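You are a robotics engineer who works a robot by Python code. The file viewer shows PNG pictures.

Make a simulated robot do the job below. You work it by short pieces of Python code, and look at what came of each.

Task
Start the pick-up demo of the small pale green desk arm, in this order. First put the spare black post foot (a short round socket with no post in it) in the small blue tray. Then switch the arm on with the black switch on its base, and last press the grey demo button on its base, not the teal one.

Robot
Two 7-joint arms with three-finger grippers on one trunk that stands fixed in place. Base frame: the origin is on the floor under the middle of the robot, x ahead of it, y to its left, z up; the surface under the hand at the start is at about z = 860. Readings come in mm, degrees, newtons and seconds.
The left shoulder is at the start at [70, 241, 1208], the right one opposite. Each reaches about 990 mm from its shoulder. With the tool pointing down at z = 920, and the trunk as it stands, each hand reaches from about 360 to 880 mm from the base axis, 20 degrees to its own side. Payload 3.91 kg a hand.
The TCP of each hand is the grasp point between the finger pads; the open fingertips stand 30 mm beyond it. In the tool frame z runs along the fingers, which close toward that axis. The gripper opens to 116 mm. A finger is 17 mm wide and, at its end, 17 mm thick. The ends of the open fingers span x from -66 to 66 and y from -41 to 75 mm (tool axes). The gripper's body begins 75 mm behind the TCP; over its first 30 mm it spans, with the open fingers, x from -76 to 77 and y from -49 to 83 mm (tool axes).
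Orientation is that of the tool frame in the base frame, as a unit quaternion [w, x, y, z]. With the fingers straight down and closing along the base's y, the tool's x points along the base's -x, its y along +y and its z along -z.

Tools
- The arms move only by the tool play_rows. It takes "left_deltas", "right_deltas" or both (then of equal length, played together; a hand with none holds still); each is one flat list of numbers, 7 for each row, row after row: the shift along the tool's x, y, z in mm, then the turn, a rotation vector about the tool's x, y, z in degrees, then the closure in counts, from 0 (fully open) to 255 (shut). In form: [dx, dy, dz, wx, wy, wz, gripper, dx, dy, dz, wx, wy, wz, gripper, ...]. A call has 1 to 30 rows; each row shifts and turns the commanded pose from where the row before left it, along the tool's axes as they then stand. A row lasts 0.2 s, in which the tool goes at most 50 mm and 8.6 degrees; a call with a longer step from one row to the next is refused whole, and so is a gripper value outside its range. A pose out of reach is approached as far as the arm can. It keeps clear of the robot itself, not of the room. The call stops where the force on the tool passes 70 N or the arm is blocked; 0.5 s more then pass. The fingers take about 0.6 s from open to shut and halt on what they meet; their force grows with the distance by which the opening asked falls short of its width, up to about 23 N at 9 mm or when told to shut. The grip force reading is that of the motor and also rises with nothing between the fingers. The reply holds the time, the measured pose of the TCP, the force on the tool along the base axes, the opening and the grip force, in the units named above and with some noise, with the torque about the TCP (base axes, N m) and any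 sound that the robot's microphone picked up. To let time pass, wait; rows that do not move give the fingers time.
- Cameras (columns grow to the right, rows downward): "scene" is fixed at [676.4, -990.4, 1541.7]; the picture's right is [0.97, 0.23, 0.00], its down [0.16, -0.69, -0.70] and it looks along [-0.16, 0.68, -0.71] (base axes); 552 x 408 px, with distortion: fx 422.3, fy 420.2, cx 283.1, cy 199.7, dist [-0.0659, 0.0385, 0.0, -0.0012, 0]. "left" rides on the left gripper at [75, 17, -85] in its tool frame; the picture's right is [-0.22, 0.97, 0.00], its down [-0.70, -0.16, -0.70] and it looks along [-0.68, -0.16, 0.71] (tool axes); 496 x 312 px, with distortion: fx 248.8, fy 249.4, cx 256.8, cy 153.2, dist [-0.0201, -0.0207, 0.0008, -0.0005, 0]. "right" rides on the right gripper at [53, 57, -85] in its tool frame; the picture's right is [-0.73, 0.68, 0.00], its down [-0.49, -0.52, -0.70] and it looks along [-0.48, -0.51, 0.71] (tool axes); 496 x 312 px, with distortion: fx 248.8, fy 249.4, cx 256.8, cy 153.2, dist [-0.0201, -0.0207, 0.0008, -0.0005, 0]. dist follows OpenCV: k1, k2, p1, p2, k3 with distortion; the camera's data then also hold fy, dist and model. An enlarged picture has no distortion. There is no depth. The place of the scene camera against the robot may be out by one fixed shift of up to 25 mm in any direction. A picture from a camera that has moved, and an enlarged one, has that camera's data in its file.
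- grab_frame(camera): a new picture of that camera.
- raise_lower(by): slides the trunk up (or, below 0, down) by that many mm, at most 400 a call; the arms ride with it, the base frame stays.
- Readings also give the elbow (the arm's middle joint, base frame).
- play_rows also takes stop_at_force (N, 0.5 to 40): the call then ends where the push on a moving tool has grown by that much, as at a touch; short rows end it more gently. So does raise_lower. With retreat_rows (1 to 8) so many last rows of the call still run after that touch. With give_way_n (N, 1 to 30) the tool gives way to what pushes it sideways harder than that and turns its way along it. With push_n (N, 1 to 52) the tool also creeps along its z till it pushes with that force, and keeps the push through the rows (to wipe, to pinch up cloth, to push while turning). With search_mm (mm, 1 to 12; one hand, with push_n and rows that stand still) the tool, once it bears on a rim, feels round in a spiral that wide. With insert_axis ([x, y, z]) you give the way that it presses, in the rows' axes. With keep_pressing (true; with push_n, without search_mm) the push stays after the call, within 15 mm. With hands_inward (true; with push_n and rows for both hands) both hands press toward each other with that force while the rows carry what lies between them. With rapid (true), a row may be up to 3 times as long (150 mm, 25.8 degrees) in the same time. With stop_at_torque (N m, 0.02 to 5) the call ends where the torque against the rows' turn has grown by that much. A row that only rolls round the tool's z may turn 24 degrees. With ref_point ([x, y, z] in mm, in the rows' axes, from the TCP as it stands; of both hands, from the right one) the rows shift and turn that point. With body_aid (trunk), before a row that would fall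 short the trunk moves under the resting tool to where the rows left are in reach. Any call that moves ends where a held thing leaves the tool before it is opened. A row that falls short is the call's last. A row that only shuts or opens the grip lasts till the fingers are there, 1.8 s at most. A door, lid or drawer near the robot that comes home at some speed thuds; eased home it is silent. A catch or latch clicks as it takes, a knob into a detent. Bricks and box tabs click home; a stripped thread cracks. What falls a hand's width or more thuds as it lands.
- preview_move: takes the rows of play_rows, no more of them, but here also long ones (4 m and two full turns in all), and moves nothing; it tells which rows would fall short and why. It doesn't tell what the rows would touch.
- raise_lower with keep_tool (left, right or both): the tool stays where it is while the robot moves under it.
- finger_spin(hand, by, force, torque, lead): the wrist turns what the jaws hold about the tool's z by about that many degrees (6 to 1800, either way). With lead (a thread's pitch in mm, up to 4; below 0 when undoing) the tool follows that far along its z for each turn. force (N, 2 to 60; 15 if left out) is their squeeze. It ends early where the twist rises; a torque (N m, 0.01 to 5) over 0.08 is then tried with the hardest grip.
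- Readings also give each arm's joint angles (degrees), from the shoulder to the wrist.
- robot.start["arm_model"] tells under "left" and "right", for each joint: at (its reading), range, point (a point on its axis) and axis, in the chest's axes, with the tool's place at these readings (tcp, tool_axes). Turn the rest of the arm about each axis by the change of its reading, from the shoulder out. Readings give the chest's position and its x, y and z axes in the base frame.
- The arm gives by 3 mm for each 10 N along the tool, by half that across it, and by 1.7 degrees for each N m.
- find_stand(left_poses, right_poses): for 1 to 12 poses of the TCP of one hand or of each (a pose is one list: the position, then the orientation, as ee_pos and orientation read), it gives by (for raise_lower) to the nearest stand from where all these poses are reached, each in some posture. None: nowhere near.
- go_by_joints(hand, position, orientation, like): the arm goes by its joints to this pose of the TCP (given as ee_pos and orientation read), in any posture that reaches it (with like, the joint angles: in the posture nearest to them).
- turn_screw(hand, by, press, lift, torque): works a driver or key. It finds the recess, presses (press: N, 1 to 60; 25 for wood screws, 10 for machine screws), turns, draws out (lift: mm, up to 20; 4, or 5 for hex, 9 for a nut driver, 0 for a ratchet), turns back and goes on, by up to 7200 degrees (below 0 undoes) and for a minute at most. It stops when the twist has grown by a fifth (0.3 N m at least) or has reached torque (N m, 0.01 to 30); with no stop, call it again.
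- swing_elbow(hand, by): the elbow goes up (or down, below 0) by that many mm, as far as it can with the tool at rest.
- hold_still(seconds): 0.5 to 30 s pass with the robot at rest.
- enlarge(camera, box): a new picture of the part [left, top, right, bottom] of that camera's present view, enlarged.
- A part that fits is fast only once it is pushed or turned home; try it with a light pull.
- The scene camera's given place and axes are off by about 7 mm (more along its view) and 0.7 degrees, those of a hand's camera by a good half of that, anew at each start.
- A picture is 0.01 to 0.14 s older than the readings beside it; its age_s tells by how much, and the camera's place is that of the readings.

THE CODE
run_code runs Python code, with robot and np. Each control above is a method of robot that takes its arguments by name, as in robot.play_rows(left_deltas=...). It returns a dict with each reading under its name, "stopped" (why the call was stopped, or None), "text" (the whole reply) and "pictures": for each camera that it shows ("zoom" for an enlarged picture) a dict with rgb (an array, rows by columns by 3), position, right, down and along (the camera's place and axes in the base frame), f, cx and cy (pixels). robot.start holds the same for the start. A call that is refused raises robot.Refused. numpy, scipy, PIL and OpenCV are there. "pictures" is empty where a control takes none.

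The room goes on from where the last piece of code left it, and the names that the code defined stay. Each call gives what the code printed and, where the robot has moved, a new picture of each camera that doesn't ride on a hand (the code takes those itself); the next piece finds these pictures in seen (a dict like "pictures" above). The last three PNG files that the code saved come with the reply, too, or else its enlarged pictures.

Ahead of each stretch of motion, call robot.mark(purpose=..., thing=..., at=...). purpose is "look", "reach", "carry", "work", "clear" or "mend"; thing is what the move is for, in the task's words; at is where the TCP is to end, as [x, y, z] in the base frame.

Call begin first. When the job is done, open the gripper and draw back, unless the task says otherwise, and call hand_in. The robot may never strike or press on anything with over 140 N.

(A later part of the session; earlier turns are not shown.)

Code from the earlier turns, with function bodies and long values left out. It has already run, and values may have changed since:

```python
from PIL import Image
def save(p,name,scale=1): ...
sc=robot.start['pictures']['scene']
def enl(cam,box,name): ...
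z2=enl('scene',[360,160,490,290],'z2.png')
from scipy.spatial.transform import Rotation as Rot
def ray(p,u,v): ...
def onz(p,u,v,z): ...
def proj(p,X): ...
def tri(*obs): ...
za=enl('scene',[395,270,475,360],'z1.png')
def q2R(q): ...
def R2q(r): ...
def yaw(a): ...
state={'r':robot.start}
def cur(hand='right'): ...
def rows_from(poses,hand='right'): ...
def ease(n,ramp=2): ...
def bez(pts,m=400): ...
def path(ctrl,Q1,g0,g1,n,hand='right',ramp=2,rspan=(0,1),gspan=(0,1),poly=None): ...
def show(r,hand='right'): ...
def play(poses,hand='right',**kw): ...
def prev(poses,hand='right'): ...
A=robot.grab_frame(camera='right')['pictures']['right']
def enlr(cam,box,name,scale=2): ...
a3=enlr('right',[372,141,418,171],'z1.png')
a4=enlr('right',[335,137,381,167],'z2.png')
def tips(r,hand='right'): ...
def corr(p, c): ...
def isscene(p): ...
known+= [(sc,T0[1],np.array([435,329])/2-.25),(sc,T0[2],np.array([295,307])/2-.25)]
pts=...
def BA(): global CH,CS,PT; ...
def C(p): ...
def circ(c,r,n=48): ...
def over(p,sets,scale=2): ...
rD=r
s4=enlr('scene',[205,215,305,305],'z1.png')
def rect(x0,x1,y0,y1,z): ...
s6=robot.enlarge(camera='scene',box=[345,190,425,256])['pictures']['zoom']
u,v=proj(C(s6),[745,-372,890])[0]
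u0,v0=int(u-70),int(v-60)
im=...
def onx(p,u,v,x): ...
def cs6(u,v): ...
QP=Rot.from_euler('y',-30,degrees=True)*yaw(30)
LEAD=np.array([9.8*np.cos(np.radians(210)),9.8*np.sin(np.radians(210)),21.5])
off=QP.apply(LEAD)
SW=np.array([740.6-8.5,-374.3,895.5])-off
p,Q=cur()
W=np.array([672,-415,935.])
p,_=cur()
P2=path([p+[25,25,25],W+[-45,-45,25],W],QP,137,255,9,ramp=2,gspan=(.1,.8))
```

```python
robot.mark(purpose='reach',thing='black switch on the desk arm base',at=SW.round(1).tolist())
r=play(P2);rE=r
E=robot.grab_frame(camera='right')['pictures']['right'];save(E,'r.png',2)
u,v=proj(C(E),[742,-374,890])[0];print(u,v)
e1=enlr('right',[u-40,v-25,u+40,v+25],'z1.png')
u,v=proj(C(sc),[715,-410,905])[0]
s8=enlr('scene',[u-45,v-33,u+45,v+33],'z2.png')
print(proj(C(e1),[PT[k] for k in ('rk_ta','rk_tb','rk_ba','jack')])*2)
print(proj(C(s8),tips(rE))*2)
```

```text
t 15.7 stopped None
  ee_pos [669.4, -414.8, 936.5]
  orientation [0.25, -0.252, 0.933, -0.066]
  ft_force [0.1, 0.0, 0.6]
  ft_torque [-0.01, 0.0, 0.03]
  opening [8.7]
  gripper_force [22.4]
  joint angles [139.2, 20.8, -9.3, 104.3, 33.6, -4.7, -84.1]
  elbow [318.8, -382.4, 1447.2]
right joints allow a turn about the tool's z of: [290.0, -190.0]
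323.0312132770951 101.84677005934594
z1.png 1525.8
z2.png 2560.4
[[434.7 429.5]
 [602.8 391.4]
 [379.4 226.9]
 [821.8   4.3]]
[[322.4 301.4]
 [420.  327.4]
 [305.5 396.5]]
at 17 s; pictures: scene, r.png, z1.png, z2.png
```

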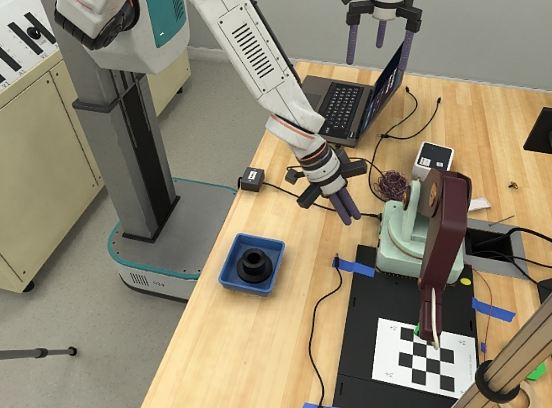

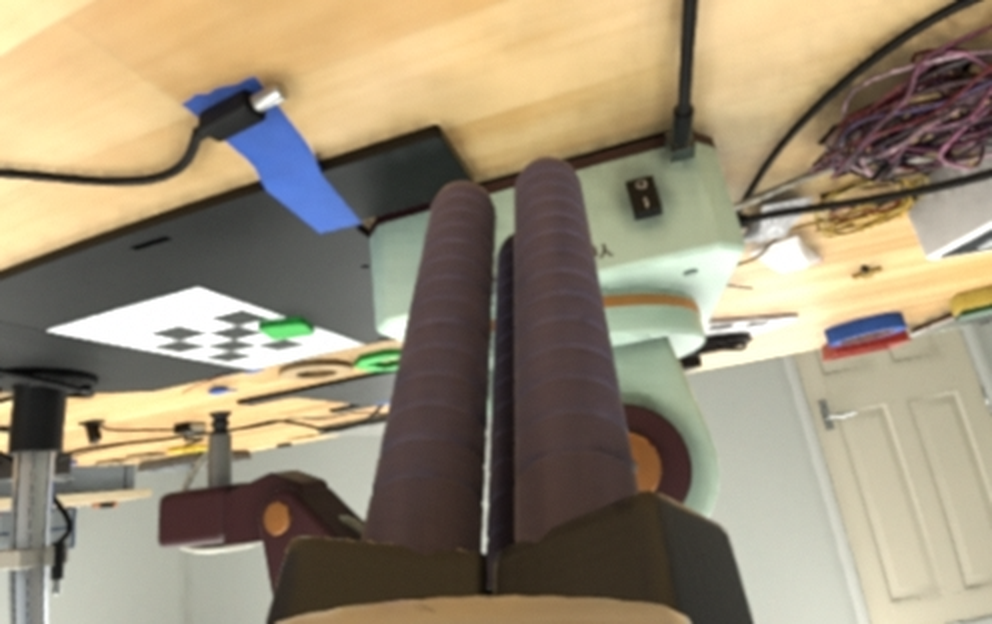

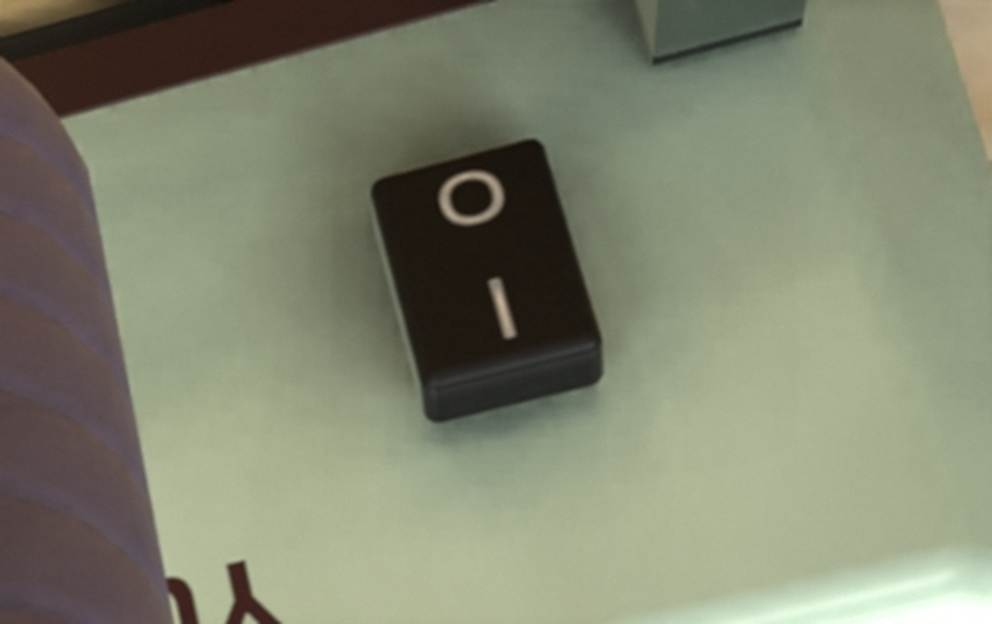

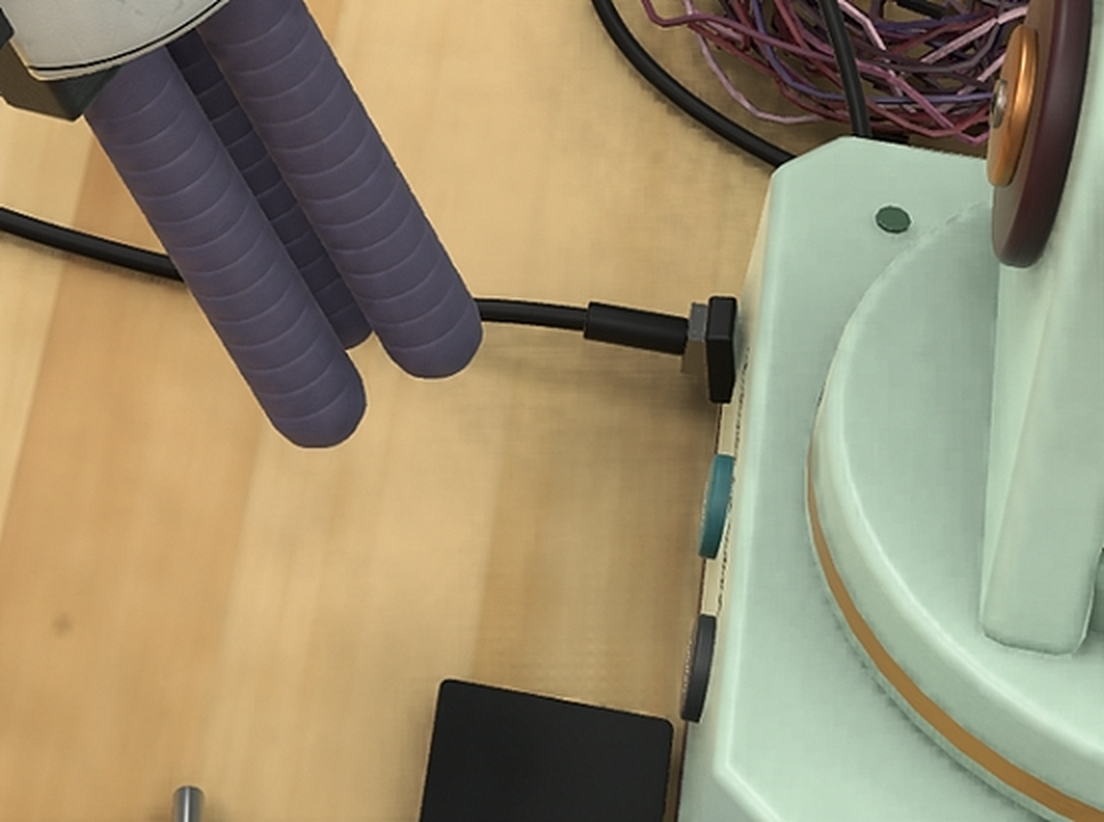

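```python
pts['rk_ta'].append((e1,425/2,380/2));pts['rk_tb'].append((e1,599/2,340/2));pts['rk_ba'].append((e1,374/2,182/2))
pts['I']=[(a3,523/2,340/2),(e1,502/2,308/2)]
pts['O']=[(a3,456/2,271/2),(e1,471/2,197/2)]
pts['led'].append((E,690/2-.25,271/2-.25));pts['matc'].append((E,439/2-.25,128/2-.25))
pts['grey']=[(a4,262/2,259/2),(s8,689/2,668/2)];pts['teal']=[(a4,757/2,343/2),(s8,708/2,506/2)]
for T_,uv in zip(tips(rE)[1:],[(431,328),(315,396)]): known.append((s8,T_,np.array(uv)/2))
BA()
for x in (740,742): print(onx(C(e1),425/2,380/2,x),onx(C(e1),599/2,340/2,x),onx(C(e1),502/2,308/2,x+1))
print(proj(C(s8),tips(rE))*2)
```

```text
cs [1.19, 3.32, -26.84, -0.2, -0.33, -0.47] ch [-0.49, 1.22, 1.81, 0.2, 0.08, 0.14] rms 0.7278848299375392 max 1.975327192751507
foot [ 713.4 -640.3  901. ] [0.6 0.5 1. ]
paper [ 763.  -601.3  864.1] [0.7 0.5 1. ]
paper2 [ 763.3 -715.6  863.8] [1.1 0.7 1.4]
slot [ 715.4 -578.6  863.7] [0.6 0.5 1.1]
led [ 768.3 -359.8  912.9] [0.7 1.  1. ]
matc [ 705.9 -438.8  862.4] [0.6 0.8 1.1]
hole [ 790.3 -517.8  863.1] [0.7 0.7 1.1]
wpin [ 807.  -589.9  985.9] [0.8 0.6 0.9]
epin [ 799.6 -502.5 1094.8] [0.9 1.2 1.2]
tr1 [ 462.2 -606.2  884.3] [0.8 0.9 1.6]
tr2 [ 559.5 -606.1  885.5] [0.7 0.9 1.5]
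tr3 [ 558.4 -489.2  887.4] [0.7 1.  1.5]
grey [ 744.3 -446.7  888.1] [0.8 1.2 1.6]
teal [ 744.5 -410.   887.6] [0.9 1.4 1.6]
rk_ta [ 740.3 -378.2  894.4] [0.7 0.6 0.7]
rk_tb [ 740.2 -368.1  894.4] [0.7 0.6 0.7]
rk_ba [ 743.4 -378.2  878.9] [0.7 0.6 0.7]
rk_tba [ 744.5 -378.1  895.9] [0.9 1.6 1.6]
jack [ 738.8 -350.6  874.6] [0.9 1.8 1.8]
I [ 739.9 -373.1  890.9] [1.1 0.7 0.9]
O [ 741.8 -373.1  882.3] [1.1 0.7 0.9]
[ 740.  -378.8  893.6] [ 740.  -368.6  893.8] [ 741.  -373.4  889.7]
[ 742.  -378.6  892.7] [ 742.  -368.3  892.9] [ 743.  -373.1  888.8]
[[323.6 299.3]
 [421.1 325.3]
 [306.6 394.4]]
at 17 s; pictures: none, as the robot has not moved
```

```python
QP=Rot.from_euler('y',-27,degrees=True)*yaw(30)
LEAD=np.array([12.85*np.cos(np.radians(210)),12.85*np.sin(np.radians(210)),21.5])
off=QP.apply(LEAD)
SWt=np.array([740.3-8.5,-373.4,892.]);SW=SWt-off;print(SW)
robot.mark(purpose='reach',thing='black switch on the desk arm base',at=(SW-[10,0,0]).round(1).tolist())
p,_=cur()
r=play(path([p+[16,26,-16],SW-[10,0,0]],QP,255,255,5));rF=r
print('lead tip',tips(r)[1],'want',SWt)
u,v=proj(C(sc),[725,-400,900])[0];BOX=[u-45,v-33,u+45,v+33]
s9=enlr('scene',BOX,'z2.png')
print(proj(C(s9),tips(r))*2)
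Fp=robot.grab_frame(camera='right')['pictures']['right'];save(Fp,'r.png',2)
```

```text
[ 710.6 -373.4  905.3]
t 19.1 stopped None
  ee_pos [703.0, -374.5, 904.5]
  orientation [0.224, -0.254, 0.939, -0.063]
  ft_force [-0.8, 1.6, 0.3]
  ft_torque [0.04, 0.01, 0.01]
  opening [8.7]
  gripper_force [22.8]
  joint angles [131.2, 12.4, -7.6, 97.6, 37.3, -8.4, -77.0]
  elbow [362.8, -324.4, 1421.0]
right joints allow a turn about the tool's z of: [270.0, -200.0]
lead tip [ 724.2 -374.5  891.1] want [ 731.8 -373.4  892. ]
z2.png 2560.4
[[451.6 308.8]
 [549.9 336.8]
 [438.7 398.4]]
at 20 s; pictures: scene, z2.png, r.png
```

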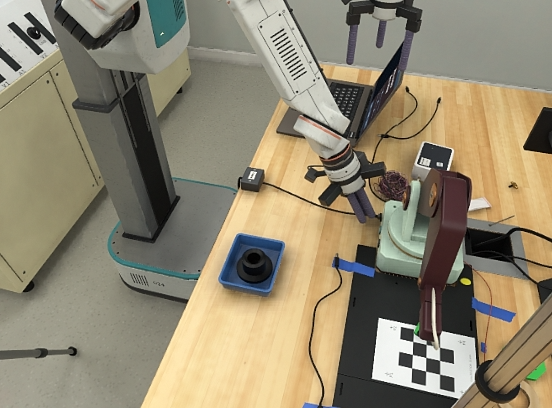

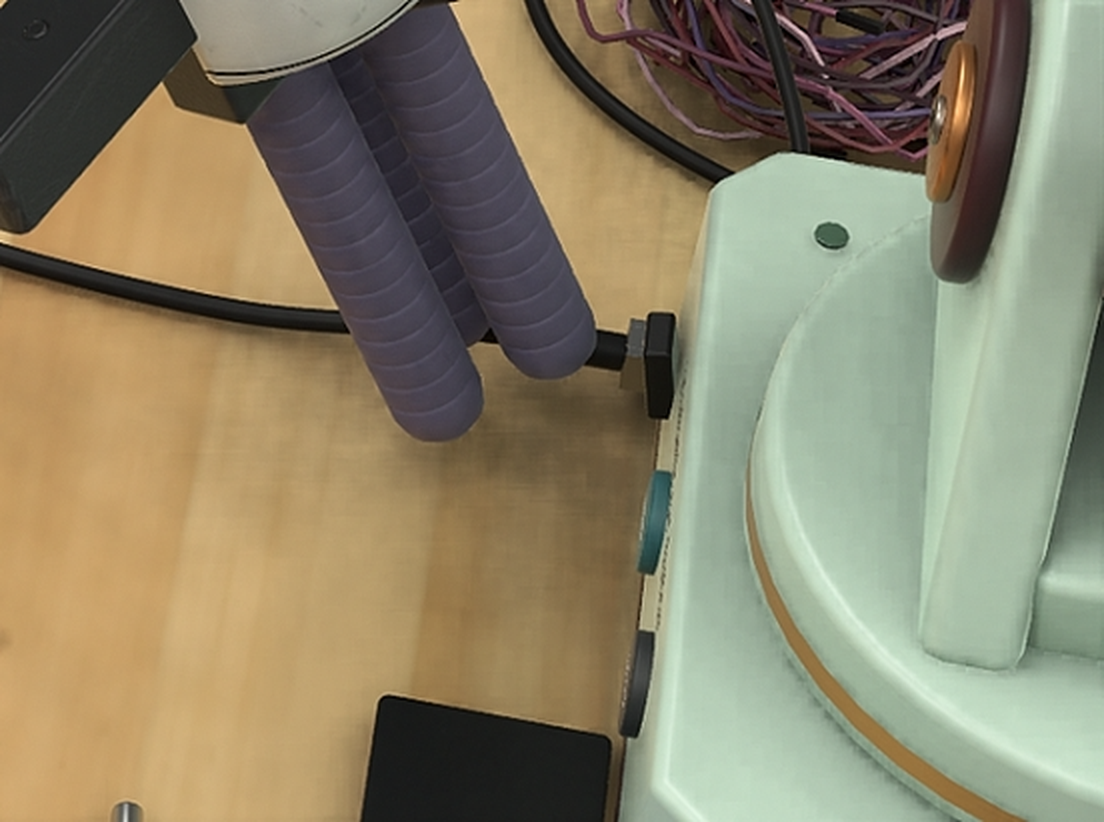

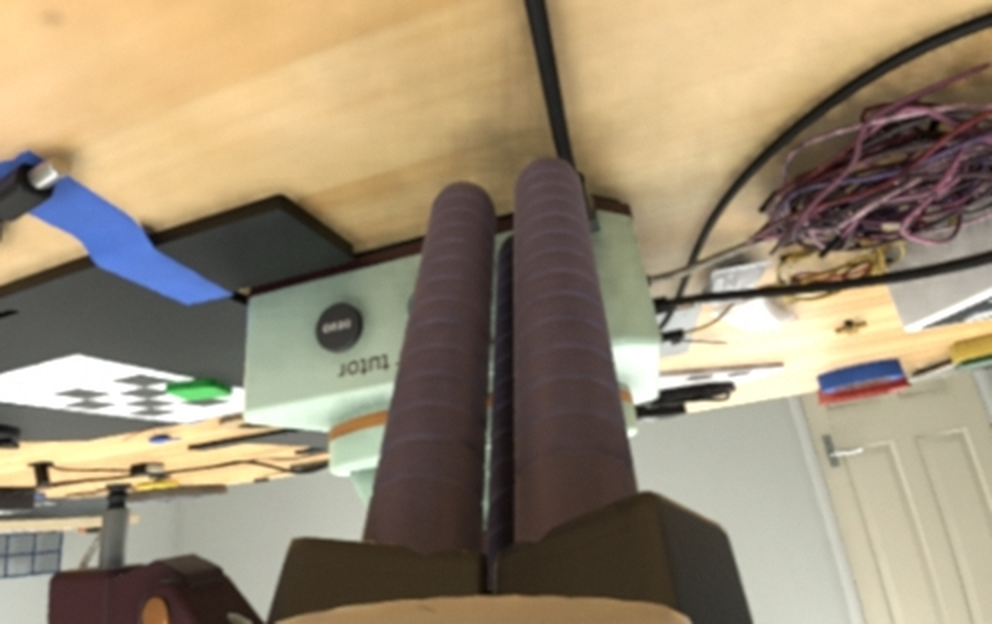

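```python
u,v=339/2,326/2
f1=robot.enlarge(camera='right',box=[u-40,v-25,u+40,v+25])['pictures']['zoom'];save(f1,'z1.png',2)
p,Q=cur()
robot.mark(purpose='work',thing='black switch on the desk arm base',at=[714.5,-373.8,905.3])
xs=[3,5.5,7,8,9,10,11,12,13,14,15,16]
poses=[(p+[x,0.7,0.9],Q,255) for x in xs]
poses+=[(poses[-1][0]+[-6,0,0],Q,255),(poses[-1][0]+[-13,-1,0],Q,255)]
r=play(poses,stop_at_force=9,retreat_rows=2)
s10=enlr('scene',BOX,'z2.png')
L2=robot.grab_frame(camera='left')['pictures']['left'];Image.fromarray(L2['rgb'][::-1,::-1]).resize((992,624)).save('l.png')
```

```text
t 26.2 stopped None
  ee_pos [699.9, -371.9, 905.2]
  orientation [0.224, -0.254, 0.939, -0.063]
  ft_force [-0.6, -0.7, 0.5]
  ft_torque [0.02, -0.01, -0.01]
  opening [8.7]
  gripper_force [22.9]
  joint angles [131.5, 12.6, -7.4, 98.2, 36.6, -7.9, -76.9]
  elbow [362.5, -327.3, 1422.1]
right joints allow a turn about the tool's z of: [270.0, -200.0]
a touch in row 10; it went on from row 13
z2.png 2560.4
at 28 s; pictures: scene, z1.png, z2.png, l.png
```

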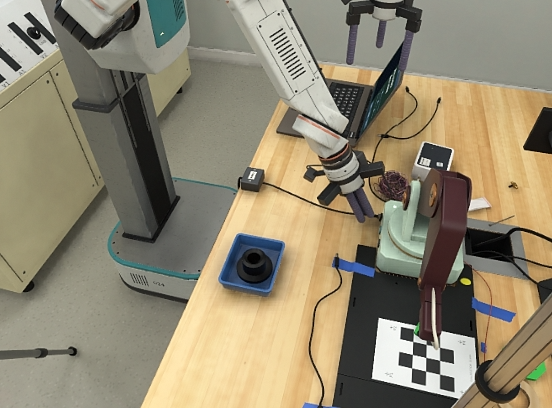

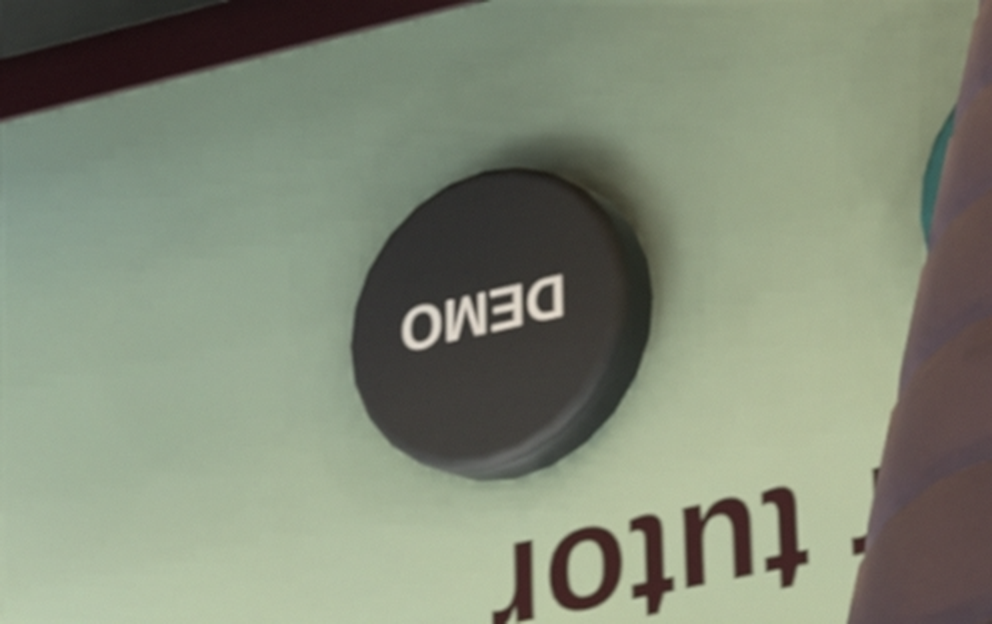

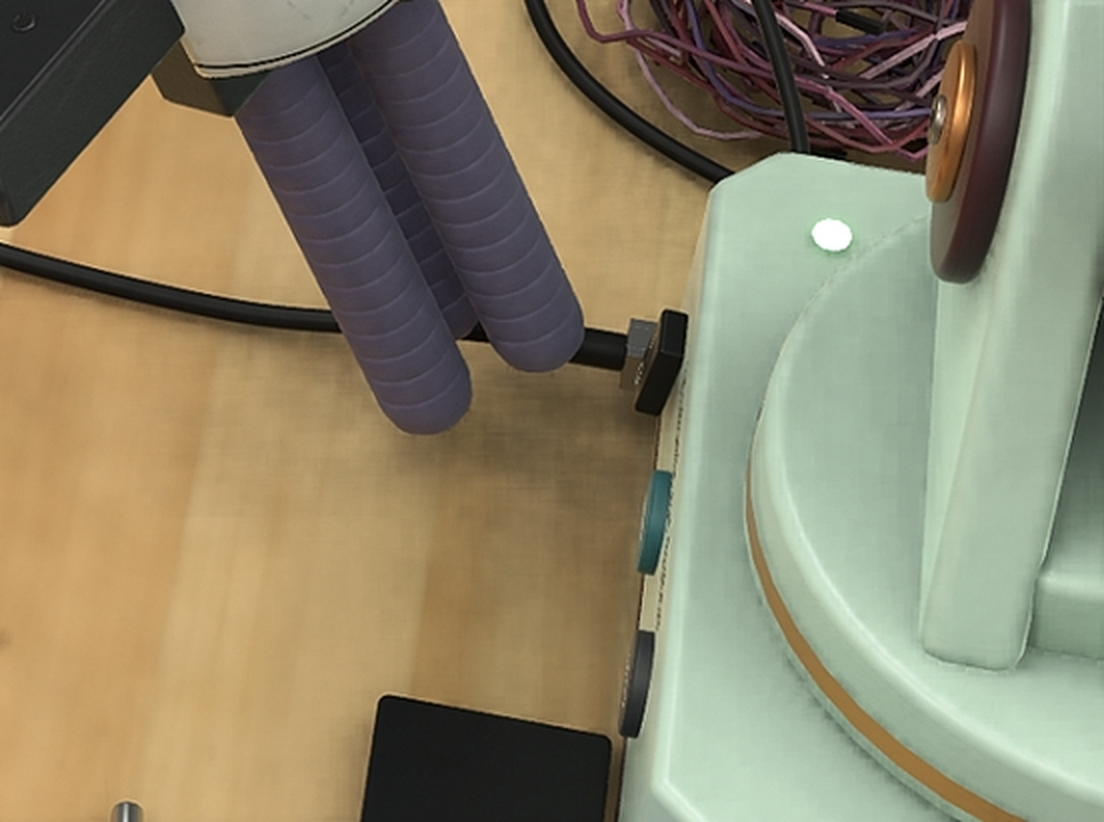

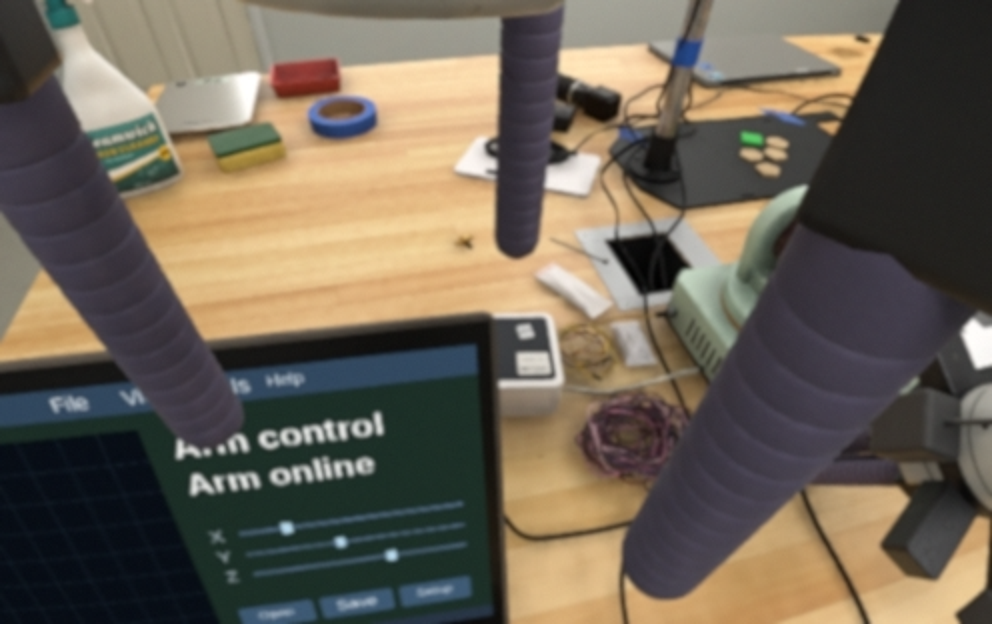

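```python
pts['grey'].append((f1,482/2,314/2))
g1=onx(C(f1),482/2,314/2,744.3);g2=tri(*[(C(p_),u,v) for p_,u,v in pts['grey']]);print(g1,g2)
GBt=(g1+g2[0])/2-[8.5,0,0];GB=GBt-off;print(GBt,GB)
assert np.linalg.norm(GBt-[735.8,-446.5,887])<4
robot.mark(purpose='reach',thing='grey demo button',at=(GB-[9,0,0]).round(1).tolist())
p,Q=cur()
r=play(path([[p[0],GB[1]+8,GB[2]+1],GB+[-10,0,0.3]],Q,255,255,5));rG=r
print('lead tip',tips(r)[1],'want',GBt)
u,v=proj(C(sc),[725,-430,900])[0];BOX2=[u-45,v-33,u+45,v+33]
s11=enlr('scene',BOX2,'z2.png')
print(proj(C(s11),tips(r))*2)
```

```text
[ 744.3 -446.3  889.1] (array([ 744.4, -446.8,  888.5]), [0.2, 0.6, 0.5])
[ 735.8 -446.6  888.8] [ 714.6 -446.6  902.1]
t 29.2 stopped None
  ee_pos [705.3, -447.4, 902.0]
  orientation [0.224, -0.255, 0.939, -0.062]
  ft_force [0.5, -0.3, -0.2]
  ft_torque [0.0, 0.0, 0.02]
  opening [8.7]
  gripper_force [23.2]
  joint angles [130.1, 20.0, -10.4, 92.3, 33.3, -12.9, -78.5]
  elbow [355.1, -371.9, 1408.3]
right joints allow a turn about the tool's z of: [270.0, -180.0]
lead tip [ 726.5 -447.4  888.6] want [ 735.8 -446.6  888.8]
z2.png 2558.0
[[434.3 495.7]
 [537.5 531.4]
 [420.3 596.2]]
at 30 s; pictures: scene, z2.png
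```

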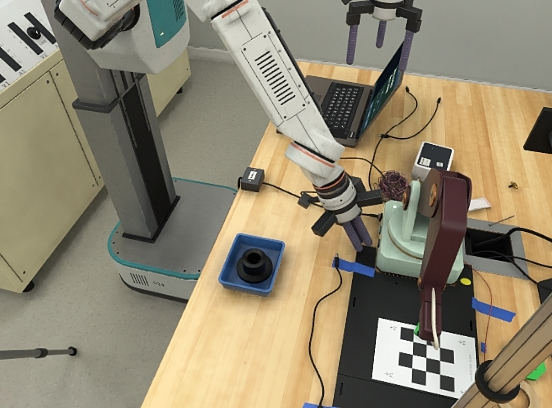

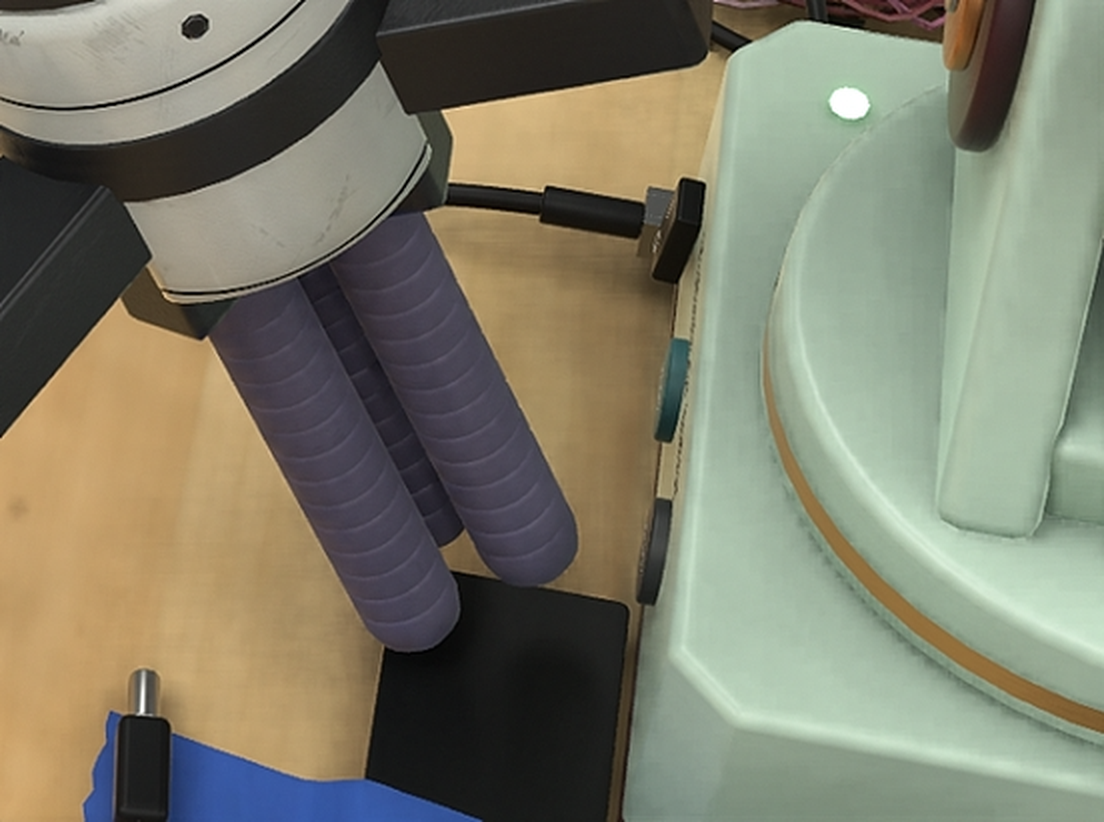

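```python
p,Q=cur()
robot.mark(purpose='work',thing='grey demo button',at=[718.5,-446.8,902.1])
xs=[3.5,7,9.5,11,12.2,13.4,14.6,15.8,17,18,19,20]
poses=[(p+[x,0.6,0.2],Q,255) for x in xs];e=poses[-1][0]
poses+=[(e+[-8,0,0],Q,255),(e+[-26,0,6],Q,255),(e+[-48,0,18],Q,255)]
r=play(poses,stop_at_force=9,retreat_rows=3)
L2=robot.grab_frame(camera='left')['pictures']['left'];Image.fromarray(L2['rgb'][::-1,::-1]).resize((992,624)).save('l.png')
```

```text
t 33.9 stopped None
  ee_pos [670.4, -447.0, 919.0]
  orientation [0.226, -0.254, 0.938, -0.061]
  ft_force [-0.4, -0.5, -0.1]
  ft_torque [0.01, 0.01, 0.02]
  opening [8.7]
  gripper_force [23.0]
  joint angles [136.3, 21.8, -11.7, 99.8, 30.7, -10.2, -79.9]
  elbow [326.9, -385.1, 1432.5]
right joints allow a turn about the tool's z of: [280.0, -190.0]
a touch in row 10; it went on from row 13
heard: click
at 35 s; pictures: scene, l.png
```

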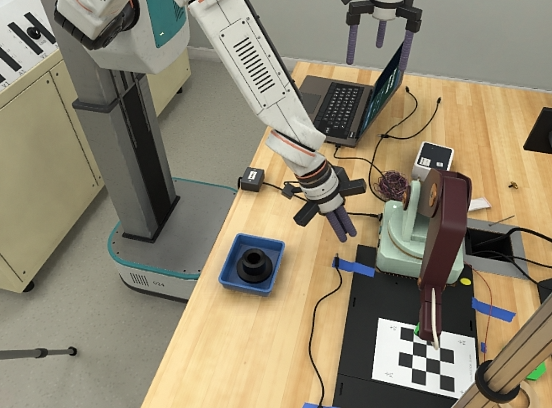

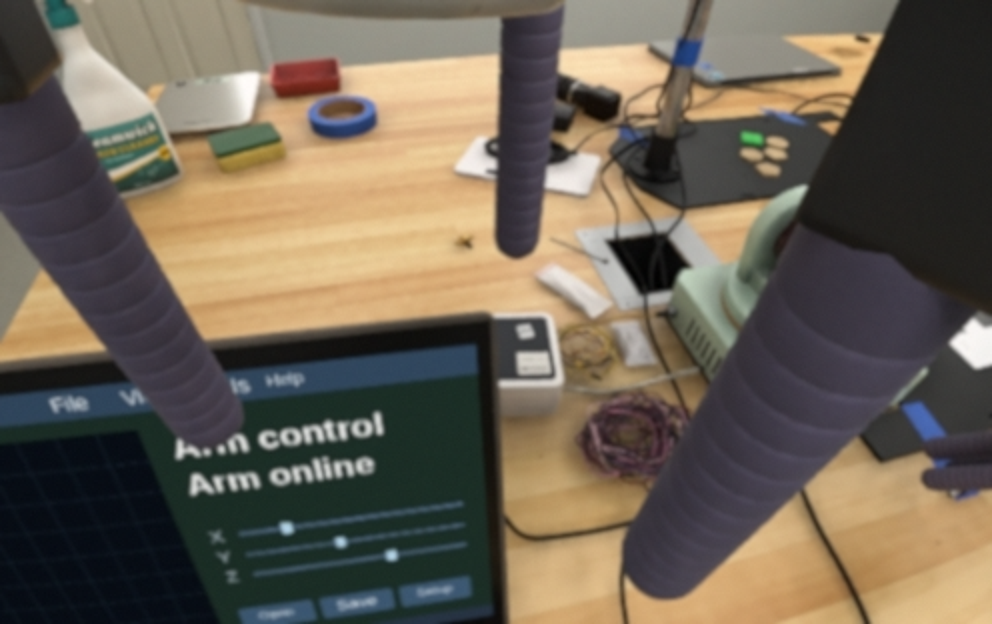

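```python
q1=enlr('scene',[395,270,475,360],'z1.png',1)
q2=enlr('scene',[360,130,490,290],'z2.png',2)
print(np.abs(q1['rgb'].astype(int)-za['rgb']).mean())
Hh=robot.grab_frame(camera='right')['pictures']['right'];Image.fromarray(Hh['rgb'][::-1,::-1]).resize((992,624)).save('r.png')
```

```text
z1.png 1858.8
z2.png 1061.0
1.8174594778847397
at 38 s; pictures: z1.png, z2.png, r.png
```

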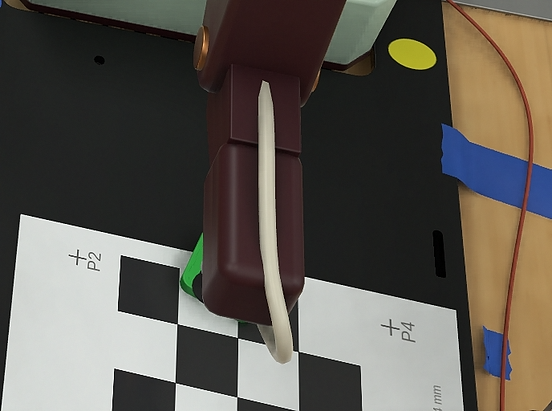

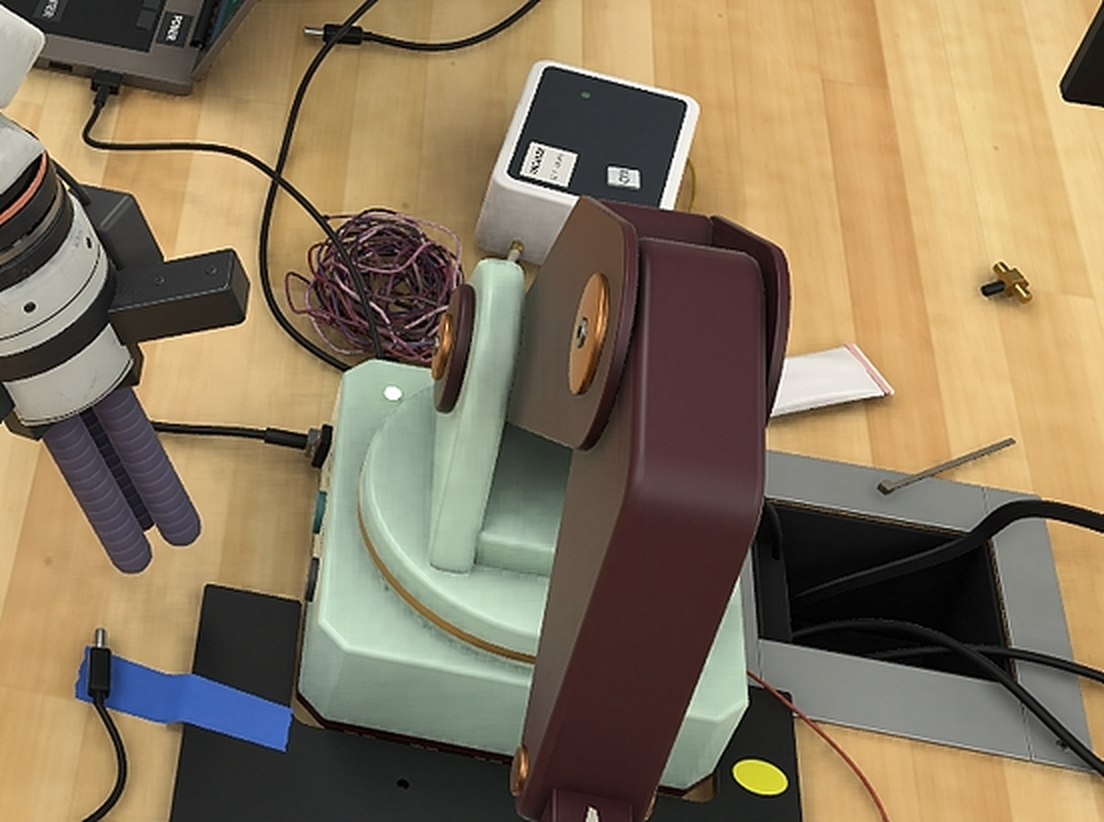

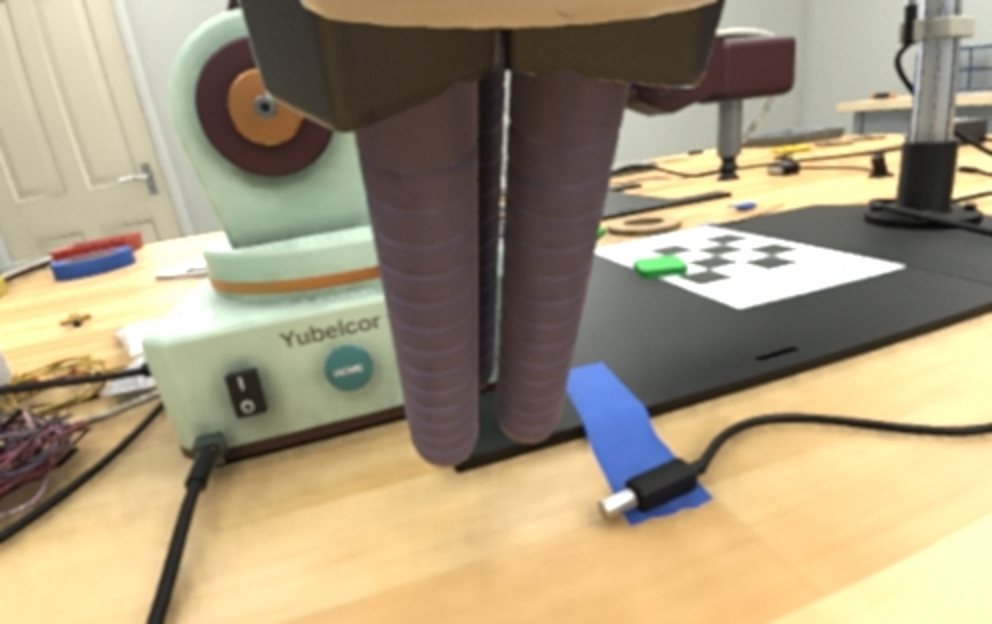

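```python
q3=enlr('scene',[345,35,415,140],'z1.png',2)
q4=robot.enlarge(camera='left',box=[240,0,495,160])['pictures']['zoom'];Image.fromarray(q4['rgb'][::-1,::-1]).resize((992,624)).save('l.png')
q5=enlr('scene',BOX2,'z2.png')
```

```text
z1.png 1608.5
z2.png 2558.0
at 41 s; pictures: z1.png, l.png, z2.png
```

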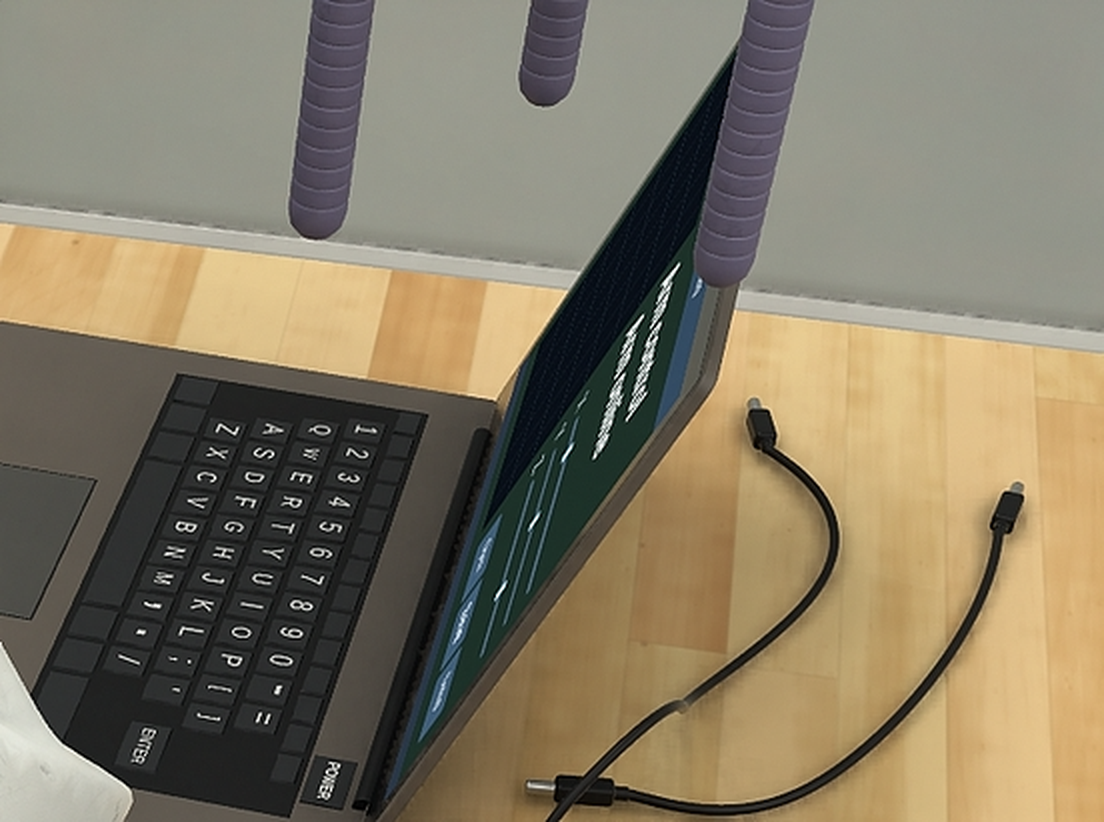

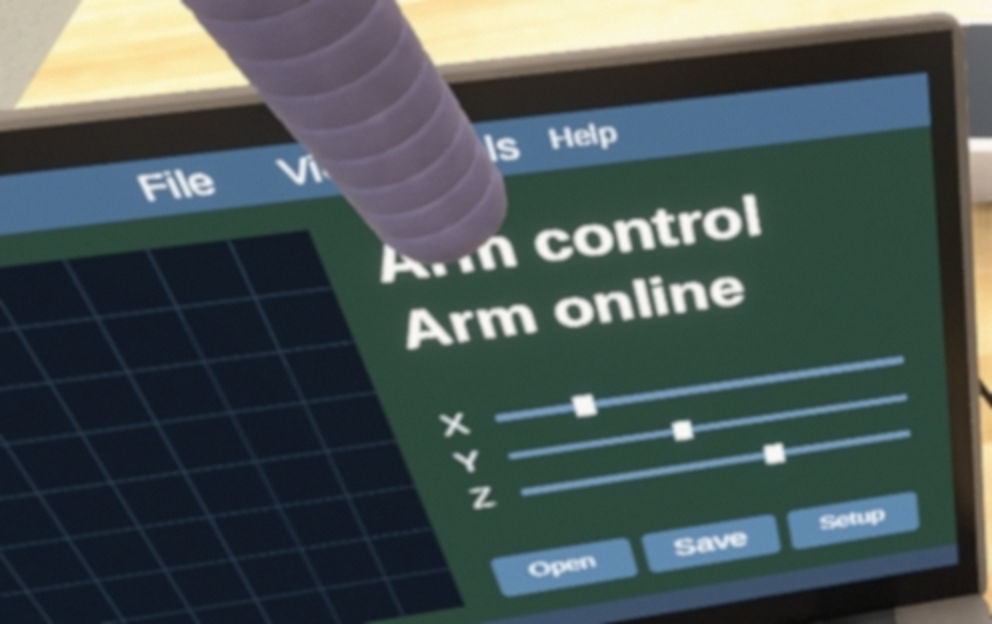

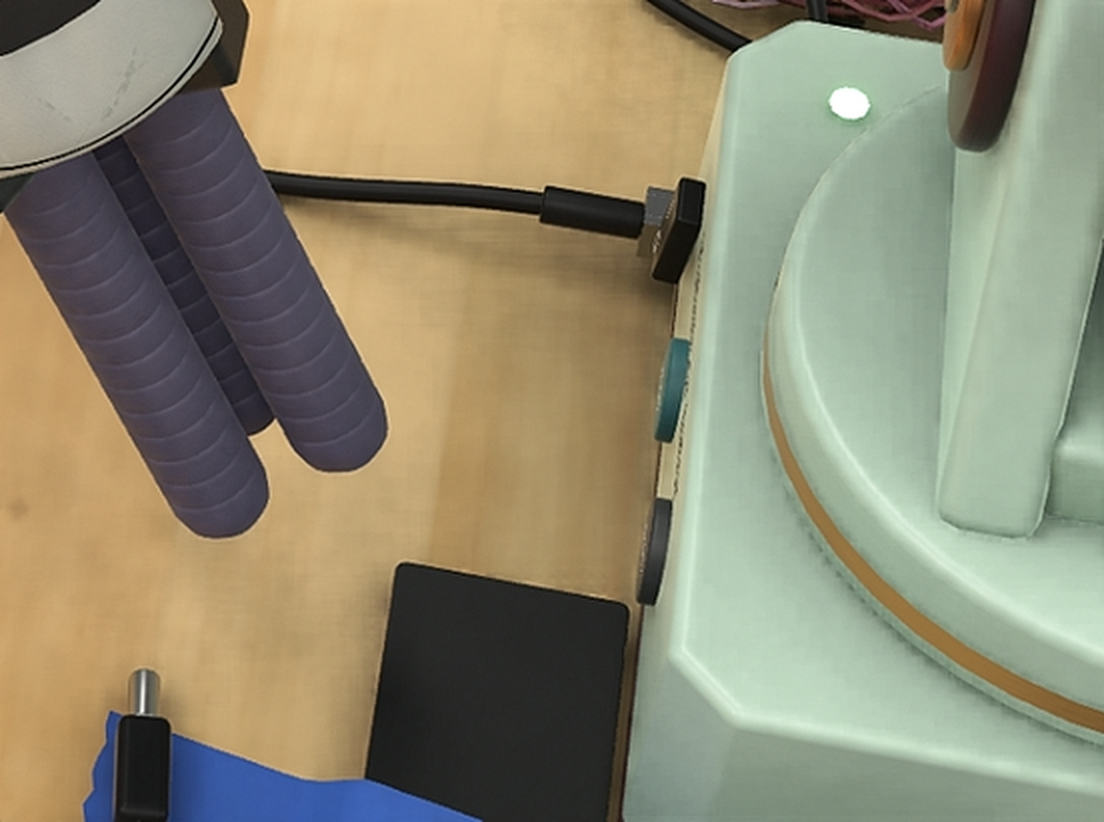

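```python
END=np.array([530,-455,1050.])
robot.mark(purpose='clear',thing='grey demo button',at=END.tolist())
p,Q=cur()
r=play(path([END],Rot.from_euler('y',-12,degrees=True)*yaw(30),255,0,7,gspan=(.15,.9)))
r=robot.hold_still(seconds=3);state['r']=r;show(r)
q1=enlr('scene',[350,130,500,370],'z1.png',2)
q2=enlr('scene',[205,215,305,305],'z2.png',1)
L2=robot.grab_frame(camera='left')['pictures']['left'];Hh=robot.grab_frame(camera='right')['pictures']['right']
Image.fromarray(np.vstack([L2['rgb'][::-1,::-1],Hh['rgb'][::-1,::-1]])).resize((744,936)).save('l.png')
```

```text
t 43.2 stopped None
  ee_pos [528.2, -453.6, 1051.8]
  orientation [0.103, -0.256, 0.961, -0.03]
  ft_force [-0.3, 0.3, 0.1]
  ft_torque [-0.03, 0.01, 0.03]
  opening [115.9]
  gripper_force [0.0]
  joint angles [157.8, 4.5, -28.9, 115.5, 32.8, -39.0, -65.7]
  elbow [235.4, -288.5, 1536.6]
right joints allow a turn about the tool's z of: [200.0, -160.0]
t 46.2 stopped None
  ee_pos [528.2, -453.9, 1052.1]
  orientation [0.102, -0.255, 0.961, -0.029]
  ft_force [0.3, 0.1, -0.1]
  ft_torque [-0.04, 0.01, 0.0]
  opening [115.9]
  gripper_force [0.1]
  joint angles [157.7, 4.5, -28.9, 115.4, 32.8, -39.1, -65.6]
  elbow [236.0, -284.0, 1536.7]
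z1.png 703.9
z2.png 1905.4
at 46 s; pictures: scene, z1.png, z2.png, l.png
```

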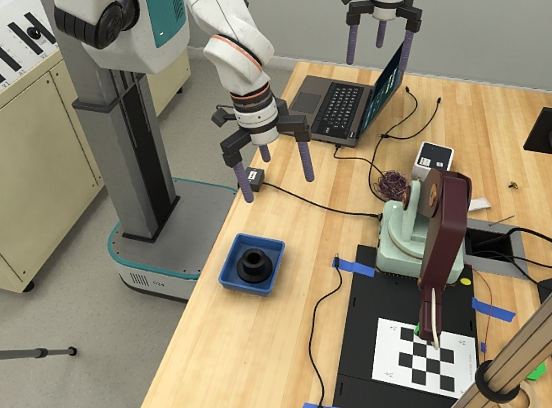

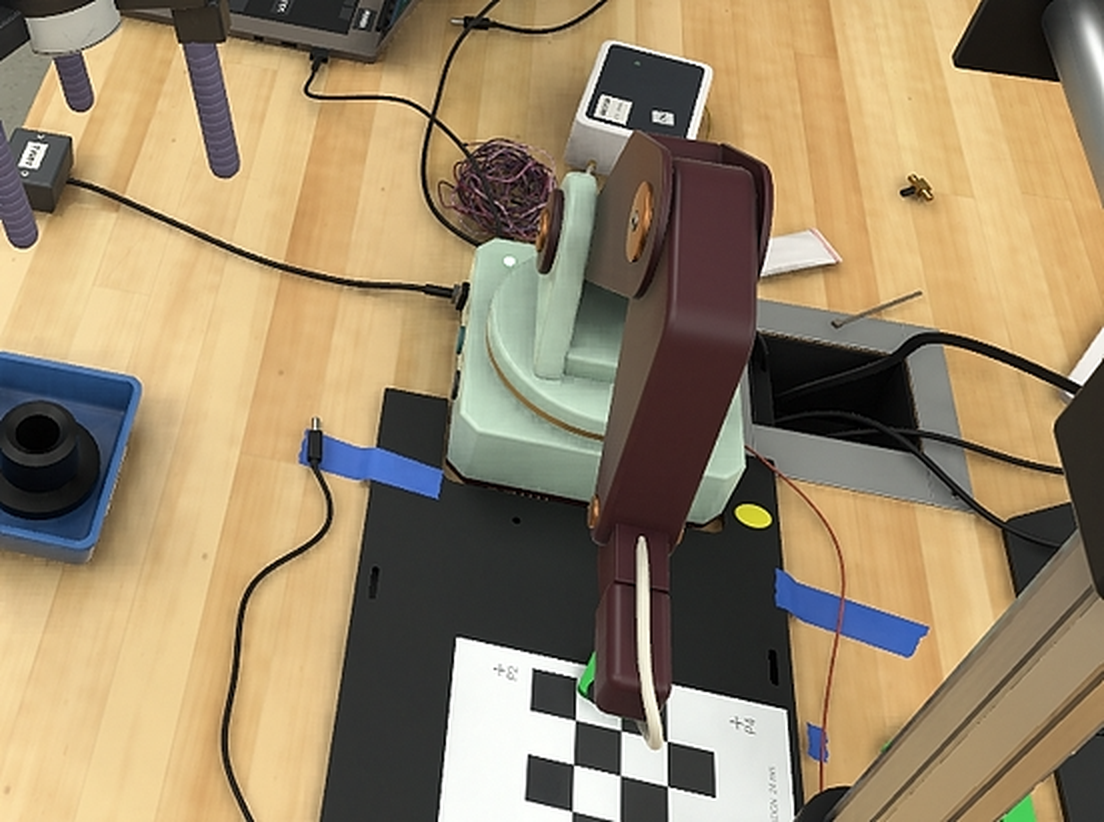

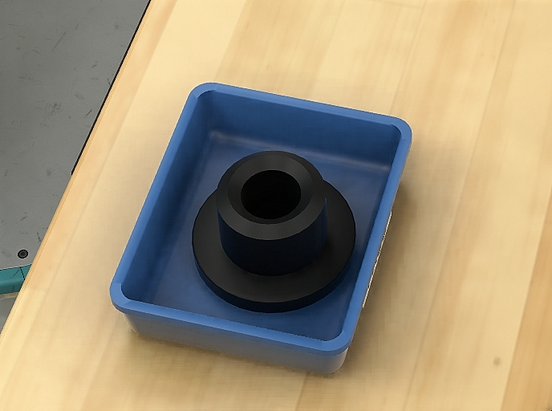

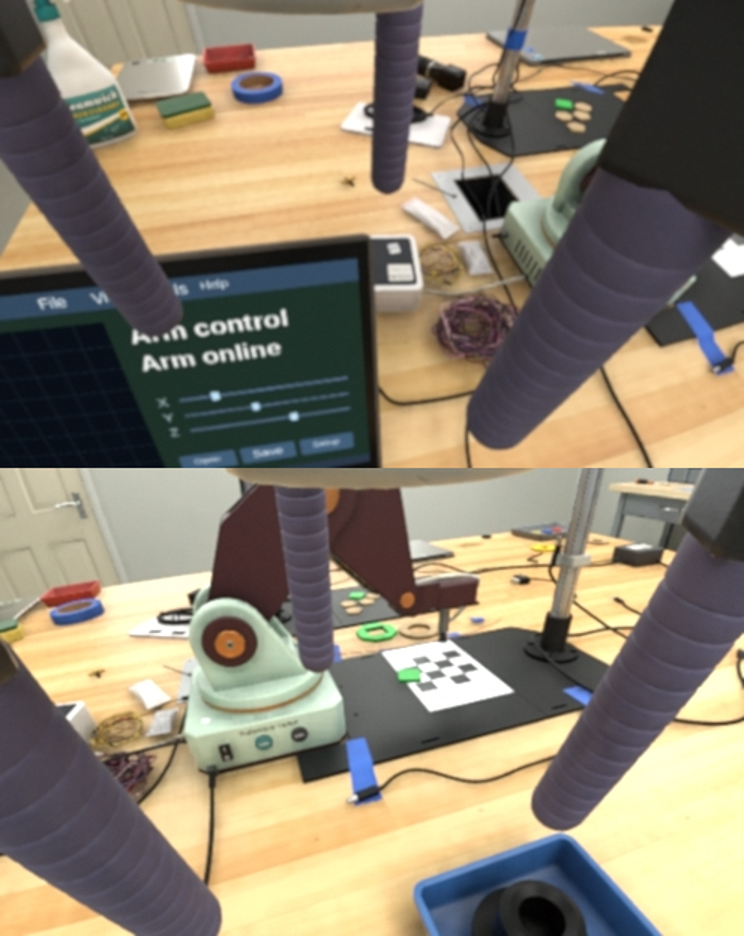

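Request:
hand_in()

```text
Handed in.
```

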